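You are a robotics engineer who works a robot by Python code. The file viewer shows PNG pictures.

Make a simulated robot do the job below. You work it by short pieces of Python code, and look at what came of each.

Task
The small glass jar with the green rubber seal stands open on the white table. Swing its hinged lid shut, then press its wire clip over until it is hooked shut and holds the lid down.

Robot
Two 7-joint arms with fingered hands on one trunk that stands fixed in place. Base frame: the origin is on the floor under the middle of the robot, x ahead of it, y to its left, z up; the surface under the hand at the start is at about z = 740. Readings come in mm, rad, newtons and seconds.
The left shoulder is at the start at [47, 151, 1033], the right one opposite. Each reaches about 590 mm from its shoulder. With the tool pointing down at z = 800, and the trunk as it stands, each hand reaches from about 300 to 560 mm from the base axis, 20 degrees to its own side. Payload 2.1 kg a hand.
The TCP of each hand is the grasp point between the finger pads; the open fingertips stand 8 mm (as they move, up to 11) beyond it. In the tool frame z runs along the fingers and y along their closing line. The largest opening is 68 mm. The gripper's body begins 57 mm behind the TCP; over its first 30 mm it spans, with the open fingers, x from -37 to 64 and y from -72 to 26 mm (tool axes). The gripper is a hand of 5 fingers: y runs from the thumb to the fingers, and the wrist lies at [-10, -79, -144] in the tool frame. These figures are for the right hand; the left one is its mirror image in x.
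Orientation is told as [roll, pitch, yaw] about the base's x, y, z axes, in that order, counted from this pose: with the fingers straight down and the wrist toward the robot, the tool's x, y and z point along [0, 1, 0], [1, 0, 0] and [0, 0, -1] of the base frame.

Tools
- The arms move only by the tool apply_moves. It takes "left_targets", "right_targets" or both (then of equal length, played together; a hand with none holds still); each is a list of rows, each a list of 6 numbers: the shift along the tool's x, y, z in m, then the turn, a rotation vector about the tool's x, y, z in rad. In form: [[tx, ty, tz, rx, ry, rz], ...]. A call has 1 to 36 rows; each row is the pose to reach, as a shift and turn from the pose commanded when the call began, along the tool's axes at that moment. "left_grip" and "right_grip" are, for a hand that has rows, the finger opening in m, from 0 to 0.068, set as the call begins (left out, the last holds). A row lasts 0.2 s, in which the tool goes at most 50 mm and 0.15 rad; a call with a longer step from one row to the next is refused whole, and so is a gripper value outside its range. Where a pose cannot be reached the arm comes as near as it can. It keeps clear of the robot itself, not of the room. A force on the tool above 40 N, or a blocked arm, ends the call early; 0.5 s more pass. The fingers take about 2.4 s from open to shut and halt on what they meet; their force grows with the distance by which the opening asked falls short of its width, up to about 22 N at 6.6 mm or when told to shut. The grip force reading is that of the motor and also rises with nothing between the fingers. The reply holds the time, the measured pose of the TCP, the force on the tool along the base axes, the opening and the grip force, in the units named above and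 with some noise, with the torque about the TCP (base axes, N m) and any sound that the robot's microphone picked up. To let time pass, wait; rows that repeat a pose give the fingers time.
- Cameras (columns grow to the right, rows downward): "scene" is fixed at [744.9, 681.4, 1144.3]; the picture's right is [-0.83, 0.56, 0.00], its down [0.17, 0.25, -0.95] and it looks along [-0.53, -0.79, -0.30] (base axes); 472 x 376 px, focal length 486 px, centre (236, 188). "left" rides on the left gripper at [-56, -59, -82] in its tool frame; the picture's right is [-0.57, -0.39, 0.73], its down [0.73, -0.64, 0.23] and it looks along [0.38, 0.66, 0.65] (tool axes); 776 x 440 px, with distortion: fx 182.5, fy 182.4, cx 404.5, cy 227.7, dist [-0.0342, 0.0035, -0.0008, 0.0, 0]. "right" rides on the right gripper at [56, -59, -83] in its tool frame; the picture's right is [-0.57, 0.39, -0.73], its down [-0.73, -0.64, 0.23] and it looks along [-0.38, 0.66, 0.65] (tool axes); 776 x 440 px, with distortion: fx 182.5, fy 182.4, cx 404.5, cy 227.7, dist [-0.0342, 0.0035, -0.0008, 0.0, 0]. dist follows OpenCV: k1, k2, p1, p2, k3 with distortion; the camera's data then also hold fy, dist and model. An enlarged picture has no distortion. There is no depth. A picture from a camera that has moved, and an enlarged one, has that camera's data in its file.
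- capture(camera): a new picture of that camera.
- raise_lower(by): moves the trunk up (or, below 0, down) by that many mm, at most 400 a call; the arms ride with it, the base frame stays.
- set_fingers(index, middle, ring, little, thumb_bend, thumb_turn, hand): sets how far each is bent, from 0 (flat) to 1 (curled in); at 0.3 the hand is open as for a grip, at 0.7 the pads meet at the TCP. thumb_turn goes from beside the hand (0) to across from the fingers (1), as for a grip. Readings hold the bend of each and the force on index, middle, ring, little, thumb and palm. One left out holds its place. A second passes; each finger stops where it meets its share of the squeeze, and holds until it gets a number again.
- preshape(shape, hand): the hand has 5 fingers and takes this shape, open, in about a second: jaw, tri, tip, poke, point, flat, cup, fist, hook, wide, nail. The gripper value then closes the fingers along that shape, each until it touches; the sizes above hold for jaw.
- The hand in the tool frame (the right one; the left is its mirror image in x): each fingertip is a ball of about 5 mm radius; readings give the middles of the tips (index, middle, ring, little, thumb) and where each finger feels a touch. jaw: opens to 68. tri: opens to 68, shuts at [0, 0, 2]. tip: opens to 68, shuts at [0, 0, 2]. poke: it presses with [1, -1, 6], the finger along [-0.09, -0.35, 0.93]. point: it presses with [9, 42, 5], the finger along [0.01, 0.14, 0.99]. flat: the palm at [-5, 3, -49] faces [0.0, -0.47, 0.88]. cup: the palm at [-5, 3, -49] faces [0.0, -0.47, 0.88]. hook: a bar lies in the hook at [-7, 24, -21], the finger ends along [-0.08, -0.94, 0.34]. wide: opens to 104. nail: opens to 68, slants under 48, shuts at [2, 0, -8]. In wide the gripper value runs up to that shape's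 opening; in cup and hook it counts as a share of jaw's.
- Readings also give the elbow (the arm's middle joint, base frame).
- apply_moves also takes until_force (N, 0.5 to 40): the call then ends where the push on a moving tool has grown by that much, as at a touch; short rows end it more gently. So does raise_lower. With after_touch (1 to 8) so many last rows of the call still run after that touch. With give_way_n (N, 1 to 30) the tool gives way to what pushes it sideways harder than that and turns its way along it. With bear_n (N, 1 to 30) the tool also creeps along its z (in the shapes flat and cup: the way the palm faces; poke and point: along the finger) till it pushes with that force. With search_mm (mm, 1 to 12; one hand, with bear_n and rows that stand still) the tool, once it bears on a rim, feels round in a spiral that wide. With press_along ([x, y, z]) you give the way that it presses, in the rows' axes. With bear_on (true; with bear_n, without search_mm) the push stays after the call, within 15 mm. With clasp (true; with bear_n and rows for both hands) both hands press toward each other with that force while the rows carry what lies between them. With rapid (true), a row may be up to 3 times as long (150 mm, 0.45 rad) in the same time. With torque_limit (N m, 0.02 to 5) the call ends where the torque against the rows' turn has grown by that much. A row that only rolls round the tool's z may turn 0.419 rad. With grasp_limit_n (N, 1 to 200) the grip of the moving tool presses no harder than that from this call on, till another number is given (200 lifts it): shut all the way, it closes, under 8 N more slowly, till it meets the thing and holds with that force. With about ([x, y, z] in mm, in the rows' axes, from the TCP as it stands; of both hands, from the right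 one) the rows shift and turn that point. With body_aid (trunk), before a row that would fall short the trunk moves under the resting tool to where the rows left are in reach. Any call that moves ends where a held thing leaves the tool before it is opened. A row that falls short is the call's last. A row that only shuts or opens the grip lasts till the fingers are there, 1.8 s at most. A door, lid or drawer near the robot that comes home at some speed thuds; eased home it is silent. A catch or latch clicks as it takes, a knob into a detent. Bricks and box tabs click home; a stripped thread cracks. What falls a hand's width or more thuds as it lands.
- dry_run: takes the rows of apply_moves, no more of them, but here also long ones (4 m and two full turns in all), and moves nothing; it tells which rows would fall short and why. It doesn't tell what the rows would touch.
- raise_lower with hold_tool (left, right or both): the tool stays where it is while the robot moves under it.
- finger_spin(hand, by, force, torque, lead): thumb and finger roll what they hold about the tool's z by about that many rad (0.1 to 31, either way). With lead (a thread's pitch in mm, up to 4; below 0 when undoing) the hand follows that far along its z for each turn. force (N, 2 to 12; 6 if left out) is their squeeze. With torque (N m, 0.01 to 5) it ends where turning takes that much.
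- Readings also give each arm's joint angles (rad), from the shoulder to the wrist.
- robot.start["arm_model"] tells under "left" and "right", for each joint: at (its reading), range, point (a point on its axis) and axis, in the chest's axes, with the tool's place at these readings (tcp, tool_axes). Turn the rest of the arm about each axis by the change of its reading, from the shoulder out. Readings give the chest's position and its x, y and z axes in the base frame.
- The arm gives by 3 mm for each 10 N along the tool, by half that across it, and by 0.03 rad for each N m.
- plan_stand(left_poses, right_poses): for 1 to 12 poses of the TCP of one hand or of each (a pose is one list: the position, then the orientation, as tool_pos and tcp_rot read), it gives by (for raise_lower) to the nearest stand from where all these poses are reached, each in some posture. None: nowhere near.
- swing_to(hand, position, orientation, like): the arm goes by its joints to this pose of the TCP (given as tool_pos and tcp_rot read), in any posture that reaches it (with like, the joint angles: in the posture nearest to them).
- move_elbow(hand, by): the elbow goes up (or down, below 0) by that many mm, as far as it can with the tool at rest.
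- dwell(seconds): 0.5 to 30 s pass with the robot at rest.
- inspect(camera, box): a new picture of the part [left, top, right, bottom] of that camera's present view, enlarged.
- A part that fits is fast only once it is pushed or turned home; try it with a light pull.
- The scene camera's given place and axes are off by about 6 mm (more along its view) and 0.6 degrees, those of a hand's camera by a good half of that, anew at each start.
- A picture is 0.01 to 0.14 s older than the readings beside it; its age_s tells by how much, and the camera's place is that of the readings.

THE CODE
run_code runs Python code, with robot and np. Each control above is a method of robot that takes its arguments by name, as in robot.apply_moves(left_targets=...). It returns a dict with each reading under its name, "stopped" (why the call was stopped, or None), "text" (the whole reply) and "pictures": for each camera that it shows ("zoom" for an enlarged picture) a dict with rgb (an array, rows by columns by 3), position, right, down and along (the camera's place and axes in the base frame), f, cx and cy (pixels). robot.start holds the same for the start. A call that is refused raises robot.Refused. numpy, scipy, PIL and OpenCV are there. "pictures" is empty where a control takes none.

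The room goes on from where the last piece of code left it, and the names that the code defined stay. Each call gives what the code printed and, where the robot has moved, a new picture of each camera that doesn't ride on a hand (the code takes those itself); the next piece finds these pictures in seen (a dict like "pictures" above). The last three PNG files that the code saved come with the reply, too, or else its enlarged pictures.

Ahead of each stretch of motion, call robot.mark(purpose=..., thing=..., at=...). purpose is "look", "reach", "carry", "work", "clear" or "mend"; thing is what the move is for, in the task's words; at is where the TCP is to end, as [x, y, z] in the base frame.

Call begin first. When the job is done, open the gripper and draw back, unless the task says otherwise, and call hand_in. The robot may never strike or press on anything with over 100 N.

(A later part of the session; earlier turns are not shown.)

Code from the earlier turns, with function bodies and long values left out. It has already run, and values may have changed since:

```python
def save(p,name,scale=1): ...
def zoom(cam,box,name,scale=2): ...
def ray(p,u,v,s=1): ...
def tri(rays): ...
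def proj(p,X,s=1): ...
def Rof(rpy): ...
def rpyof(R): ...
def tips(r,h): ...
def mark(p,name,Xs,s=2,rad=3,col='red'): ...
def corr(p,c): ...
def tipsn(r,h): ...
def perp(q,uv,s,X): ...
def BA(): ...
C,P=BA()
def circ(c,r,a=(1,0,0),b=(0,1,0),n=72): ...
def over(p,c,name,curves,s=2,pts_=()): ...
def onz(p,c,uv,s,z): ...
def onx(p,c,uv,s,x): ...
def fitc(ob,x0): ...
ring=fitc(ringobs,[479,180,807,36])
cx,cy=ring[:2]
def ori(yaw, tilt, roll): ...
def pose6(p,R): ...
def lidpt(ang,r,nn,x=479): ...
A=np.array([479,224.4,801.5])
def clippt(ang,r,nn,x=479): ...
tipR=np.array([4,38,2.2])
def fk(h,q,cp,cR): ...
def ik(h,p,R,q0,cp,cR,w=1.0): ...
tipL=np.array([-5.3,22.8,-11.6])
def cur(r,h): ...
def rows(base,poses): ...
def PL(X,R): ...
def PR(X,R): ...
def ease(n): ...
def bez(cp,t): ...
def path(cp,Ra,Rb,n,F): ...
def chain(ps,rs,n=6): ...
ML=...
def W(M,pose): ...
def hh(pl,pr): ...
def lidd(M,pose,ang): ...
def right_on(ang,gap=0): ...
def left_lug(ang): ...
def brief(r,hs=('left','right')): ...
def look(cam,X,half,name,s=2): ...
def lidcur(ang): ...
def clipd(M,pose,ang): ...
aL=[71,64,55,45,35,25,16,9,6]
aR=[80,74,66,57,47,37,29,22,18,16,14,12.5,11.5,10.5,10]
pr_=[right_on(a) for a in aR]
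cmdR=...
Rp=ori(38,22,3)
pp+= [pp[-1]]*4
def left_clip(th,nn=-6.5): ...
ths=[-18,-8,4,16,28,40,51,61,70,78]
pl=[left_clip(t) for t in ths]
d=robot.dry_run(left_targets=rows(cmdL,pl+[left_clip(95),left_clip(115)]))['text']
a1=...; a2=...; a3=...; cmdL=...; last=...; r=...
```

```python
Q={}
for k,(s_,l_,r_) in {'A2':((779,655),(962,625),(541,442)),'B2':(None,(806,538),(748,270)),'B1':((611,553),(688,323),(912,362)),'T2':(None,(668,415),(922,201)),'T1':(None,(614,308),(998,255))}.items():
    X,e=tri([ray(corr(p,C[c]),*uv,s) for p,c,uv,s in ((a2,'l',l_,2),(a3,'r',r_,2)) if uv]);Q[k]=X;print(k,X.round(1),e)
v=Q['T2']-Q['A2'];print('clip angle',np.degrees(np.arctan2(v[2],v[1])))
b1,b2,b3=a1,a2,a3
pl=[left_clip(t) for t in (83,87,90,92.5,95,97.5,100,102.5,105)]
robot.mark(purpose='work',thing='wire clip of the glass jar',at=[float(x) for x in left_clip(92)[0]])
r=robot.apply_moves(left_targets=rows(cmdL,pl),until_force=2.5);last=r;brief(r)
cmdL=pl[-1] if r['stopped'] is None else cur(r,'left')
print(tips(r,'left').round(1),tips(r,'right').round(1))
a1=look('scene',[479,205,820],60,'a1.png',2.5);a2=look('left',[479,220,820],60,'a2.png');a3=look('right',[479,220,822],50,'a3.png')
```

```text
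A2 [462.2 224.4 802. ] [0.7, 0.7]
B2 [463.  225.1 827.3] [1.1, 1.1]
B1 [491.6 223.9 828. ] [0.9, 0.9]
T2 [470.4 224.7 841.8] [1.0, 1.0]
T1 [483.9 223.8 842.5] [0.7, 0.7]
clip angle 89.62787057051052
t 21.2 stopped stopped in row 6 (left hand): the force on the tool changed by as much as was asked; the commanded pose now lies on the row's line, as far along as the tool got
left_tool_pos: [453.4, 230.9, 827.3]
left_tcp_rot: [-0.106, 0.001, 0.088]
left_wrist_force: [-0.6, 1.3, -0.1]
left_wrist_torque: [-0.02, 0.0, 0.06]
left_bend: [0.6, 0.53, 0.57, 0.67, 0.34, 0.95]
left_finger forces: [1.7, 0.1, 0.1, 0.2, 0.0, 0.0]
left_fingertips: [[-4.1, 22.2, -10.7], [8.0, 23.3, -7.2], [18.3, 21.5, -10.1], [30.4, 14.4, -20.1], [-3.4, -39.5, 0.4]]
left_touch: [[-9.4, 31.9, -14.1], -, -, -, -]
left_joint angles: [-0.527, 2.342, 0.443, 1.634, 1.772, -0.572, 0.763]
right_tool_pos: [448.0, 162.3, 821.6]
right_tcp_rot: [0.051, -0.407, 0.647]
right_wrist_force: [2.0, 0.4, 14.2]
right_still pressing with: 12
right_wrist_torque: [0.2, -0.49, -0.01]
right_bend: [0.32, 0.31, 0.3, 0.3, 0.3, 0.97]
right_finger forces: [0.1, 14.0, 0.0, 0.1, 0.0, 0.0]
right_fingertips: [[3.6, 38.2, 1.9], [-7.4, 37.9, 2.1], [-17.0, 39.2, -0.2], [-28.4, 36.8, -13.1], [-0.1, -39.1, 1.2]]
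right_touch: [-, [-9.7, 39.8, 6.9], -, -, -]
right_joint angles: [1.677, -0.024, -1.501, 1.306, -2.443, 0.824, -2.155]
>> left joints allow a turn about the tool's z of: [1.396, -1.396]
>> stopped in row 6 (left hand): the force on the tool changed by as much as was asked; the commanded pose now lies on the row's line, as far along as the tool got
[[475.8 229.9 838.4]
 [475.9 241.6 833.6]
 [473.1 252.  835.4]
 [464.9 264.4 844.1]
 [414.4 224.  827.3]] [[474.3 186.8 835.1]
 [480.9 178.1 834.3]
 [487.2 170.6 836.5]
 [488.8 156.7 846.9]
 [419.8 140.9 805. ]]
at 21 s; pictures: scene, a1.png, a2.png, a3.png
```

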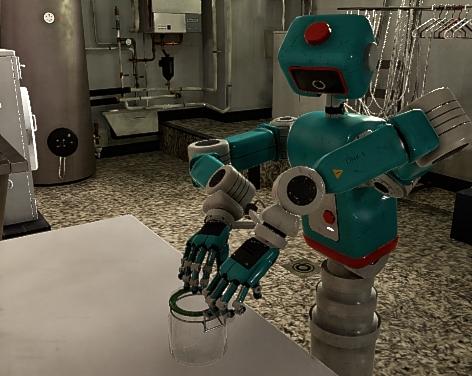

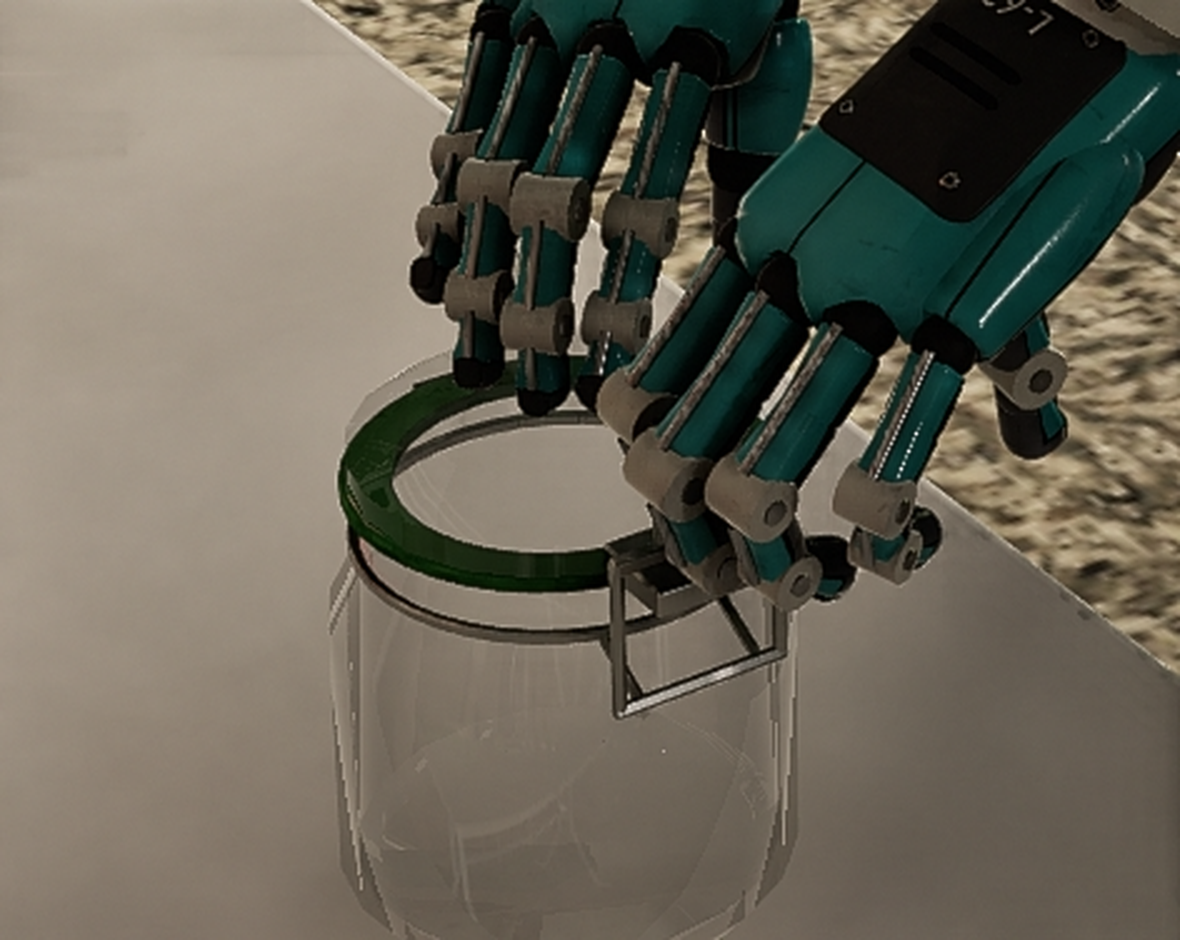

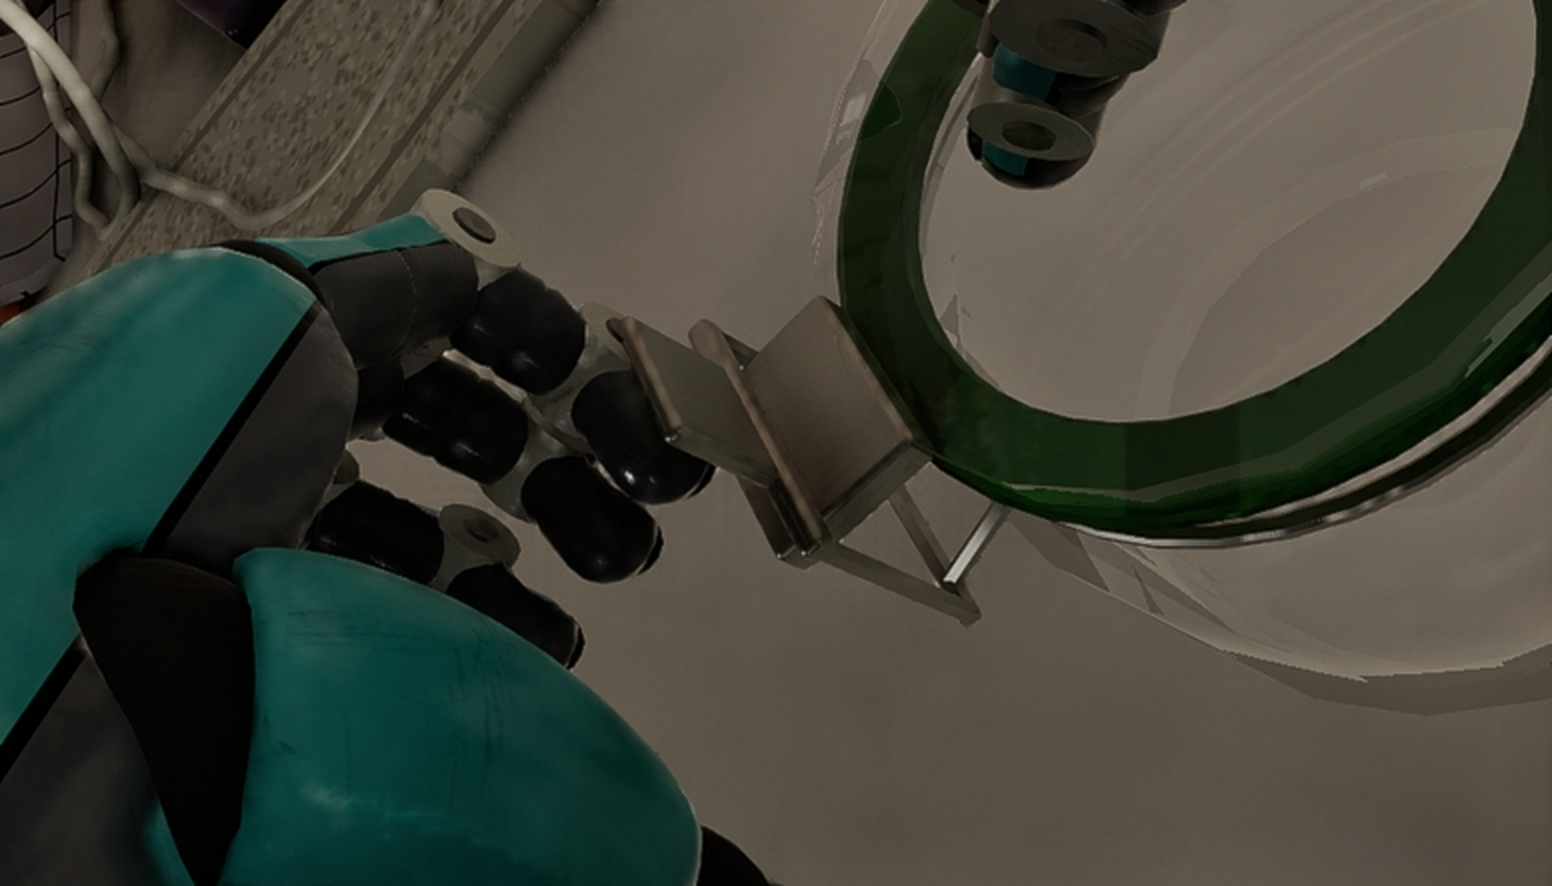

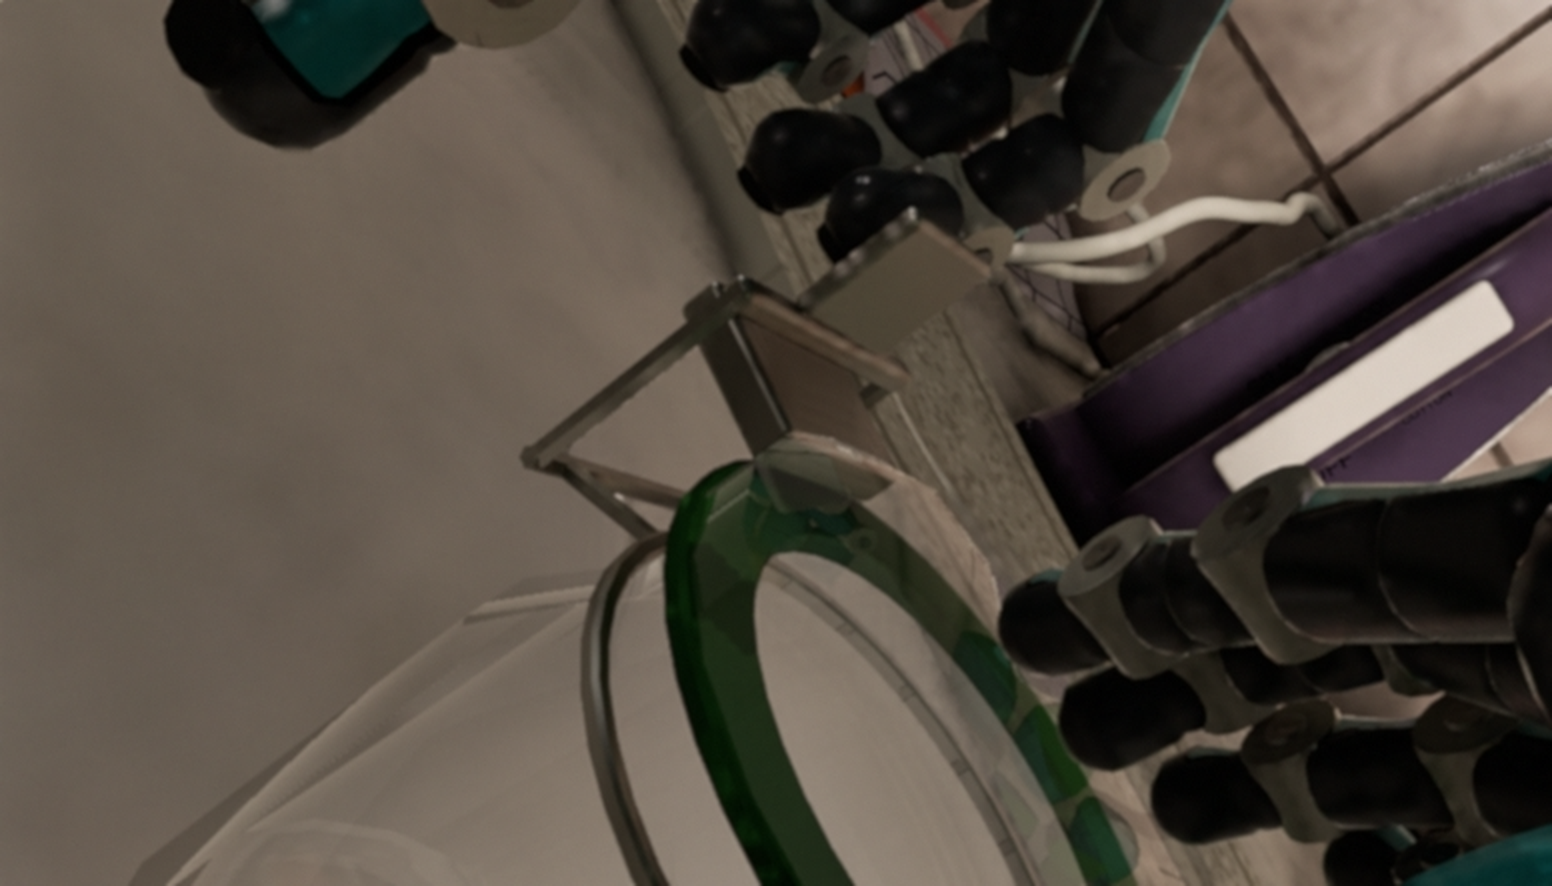

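```python
bl,br=cur(last,'left'),cur(last,'right')
sL=bl[0]+bl[1]@tipL;sR=br[0]+br[1]@tipR
pl=path([sL,sL+[0,55,10],[430,310,910]],bl[1],ori(5,0,-8),8,PL)
pr_=path([sR,sR+[0,-5,55],[440,90,915]],br[1],ori(32,18,3),8,PR)
d=robot.dry_run(left_targets=rows(bl,pl),right_targets=rows(br,pr_))['text'];print(d)
if 'every row is in reach' in d:
    robot.mark(purpose='clear',thing='glass jar',at=[float(x) for x in pl[-1][0]])
    r=robot.apply_moves(left_targets=rows(bl,pl),right_targets=rows(br,pr_));last=r;brief(r)
    a1=look('scene',[479,195,795],52,'a1.png',2.5);a2=look('left',[479,200,805],55,'a2.png');a3=look('right',[479,200,805],55,'a3.png')
    over(a1,'s','a1.png',[circ([cx,cy,ring[2]],ring[3])],2.5,[P['A1'],P['A2']])
```

```text
every row is in reach
left fingertips at the last pose, as now bent (base frame): [[430.0, 311.0, 908.0], [431.0, 323.0, 903.0], [427.0, 335.0, 904.0], [419.0, 348.0, 912.0], [368.0, 306.0, 896.0]]
right fingertips at the last pose, as now bent (base frame): [[442.0, 90.0, 910.0], [448.0, 81.0, 909.0], [454.0, 72.0, 911.0], [455.0, 60.0, 922.0], [381.0, 49.0, 888.0]]
t 23.4 stopped None
left_tool_pos: [408.1, 311.2, 897.1]
left_tcp_rot: [-0.133, -0.005, 0.087]
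left_wrist_force: [-0.3, -0.6, 0.0]
left_wrist_torque: [-0.03, -0.03, 0.01]
left_bend: [0.59, 0.53, 0.57, 0.67, 0.34, 0.95]
left_finger forces: [0.1, 0.0, 0.1, 0.0, 0.0, 0.0]
left_fingertips: [[-5.9, 21.7, -11.2], [8.0, 23.3, -7.2], [18.3, 21.5, -10.1], [30.4, 14.4, -20.1], [-3.4, -39.5, 0.4]]
left_joint angles: [-0.176, 2.002, 0.461, 1.559, 1.902, -0.969, 0.326]
right_tool_pos: [412.9, 67.2, 901.3]
right_tcp_rot: [0.058, -0.292, 0.542]
right_wrist_force: [0.2, 0.4, 0.1]
right_wrist_torque: [0.0, -0.03, 0.0]
right_bend: [0.32, 0.3, 0.3, 0.3, 0.33, 0.97]
right_finger forces: [0.1, 0.1, 0.1, 0.0, 0.1, 0.1]
right_fingertips: [[3.6, 38.2, 1.9], [-6.3, 39.1, 2.7], [-17.0, 39.2, -0.2], [-28.4, 36.8, -13.1], [-0.1, -39.1, 1.2]]
right_joint angles: [1.932, 0.351, -1.391, 1.782, -2.1, 1.159, -2.121]
>> left joints allow a turn about the tool's z of: [1.222, -1.92]
>> right joints allow a turn about the tool's z of: [1.92, -0.524]
at 23 s; pictures: scene, a2.png, a3.png, a1.png
```

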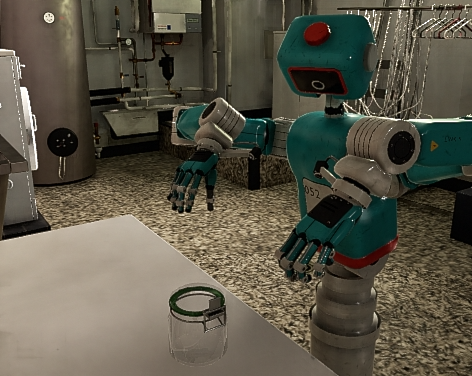

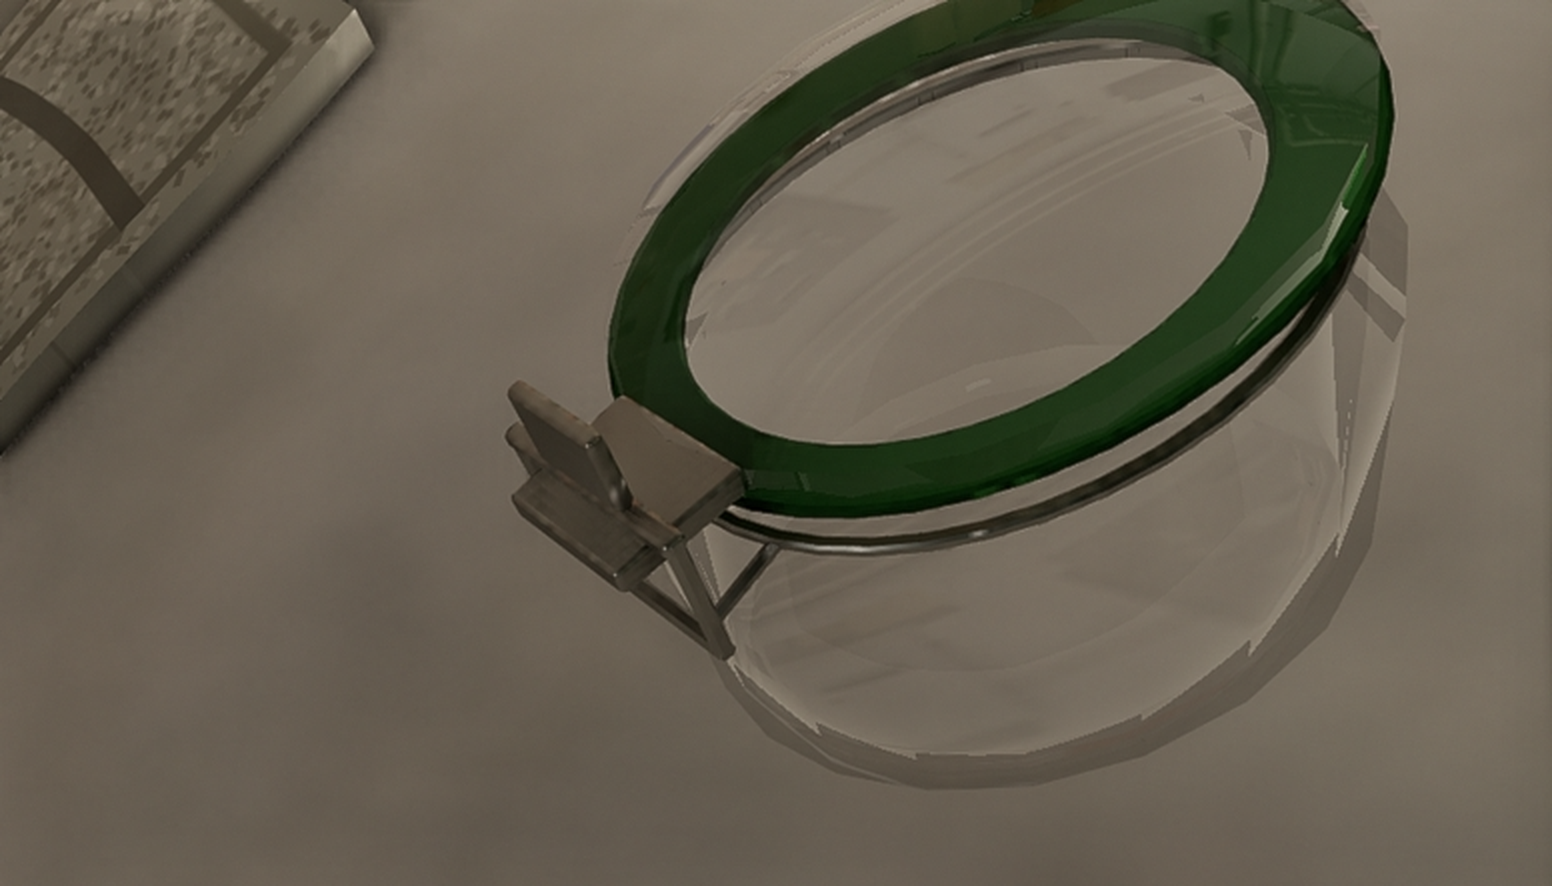

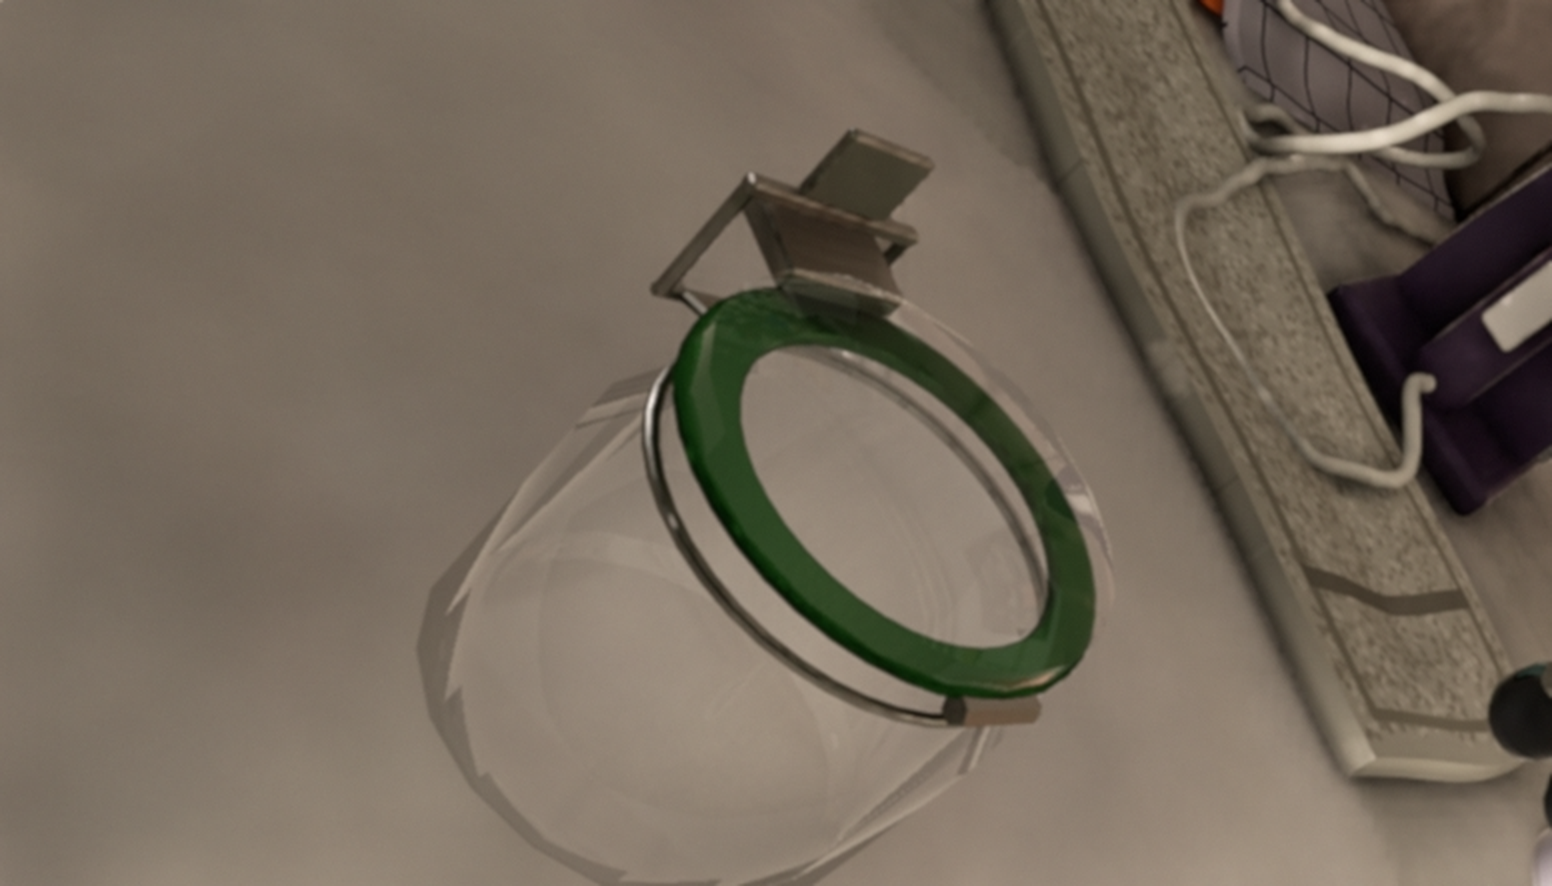

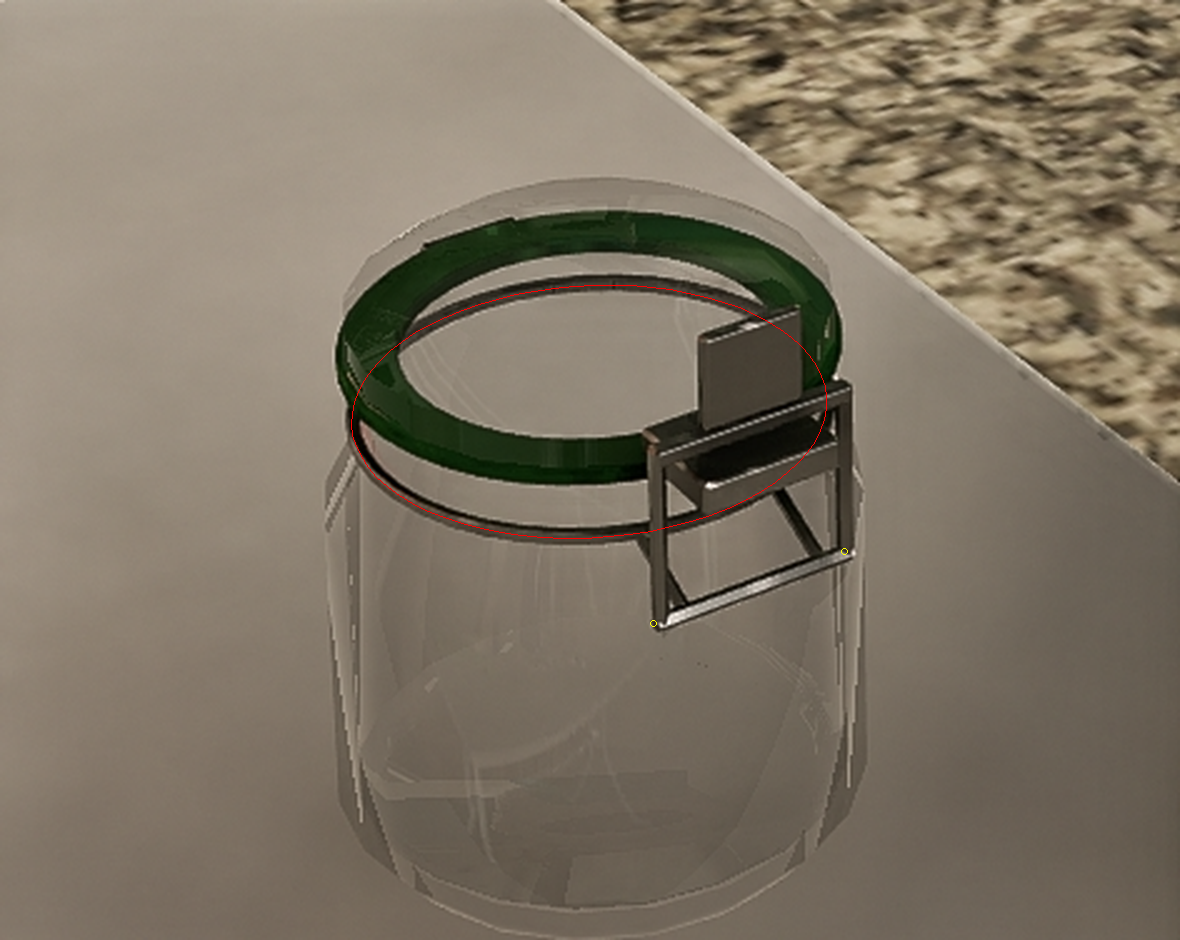

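Request:
hand_in()

```text
Handed in.
```

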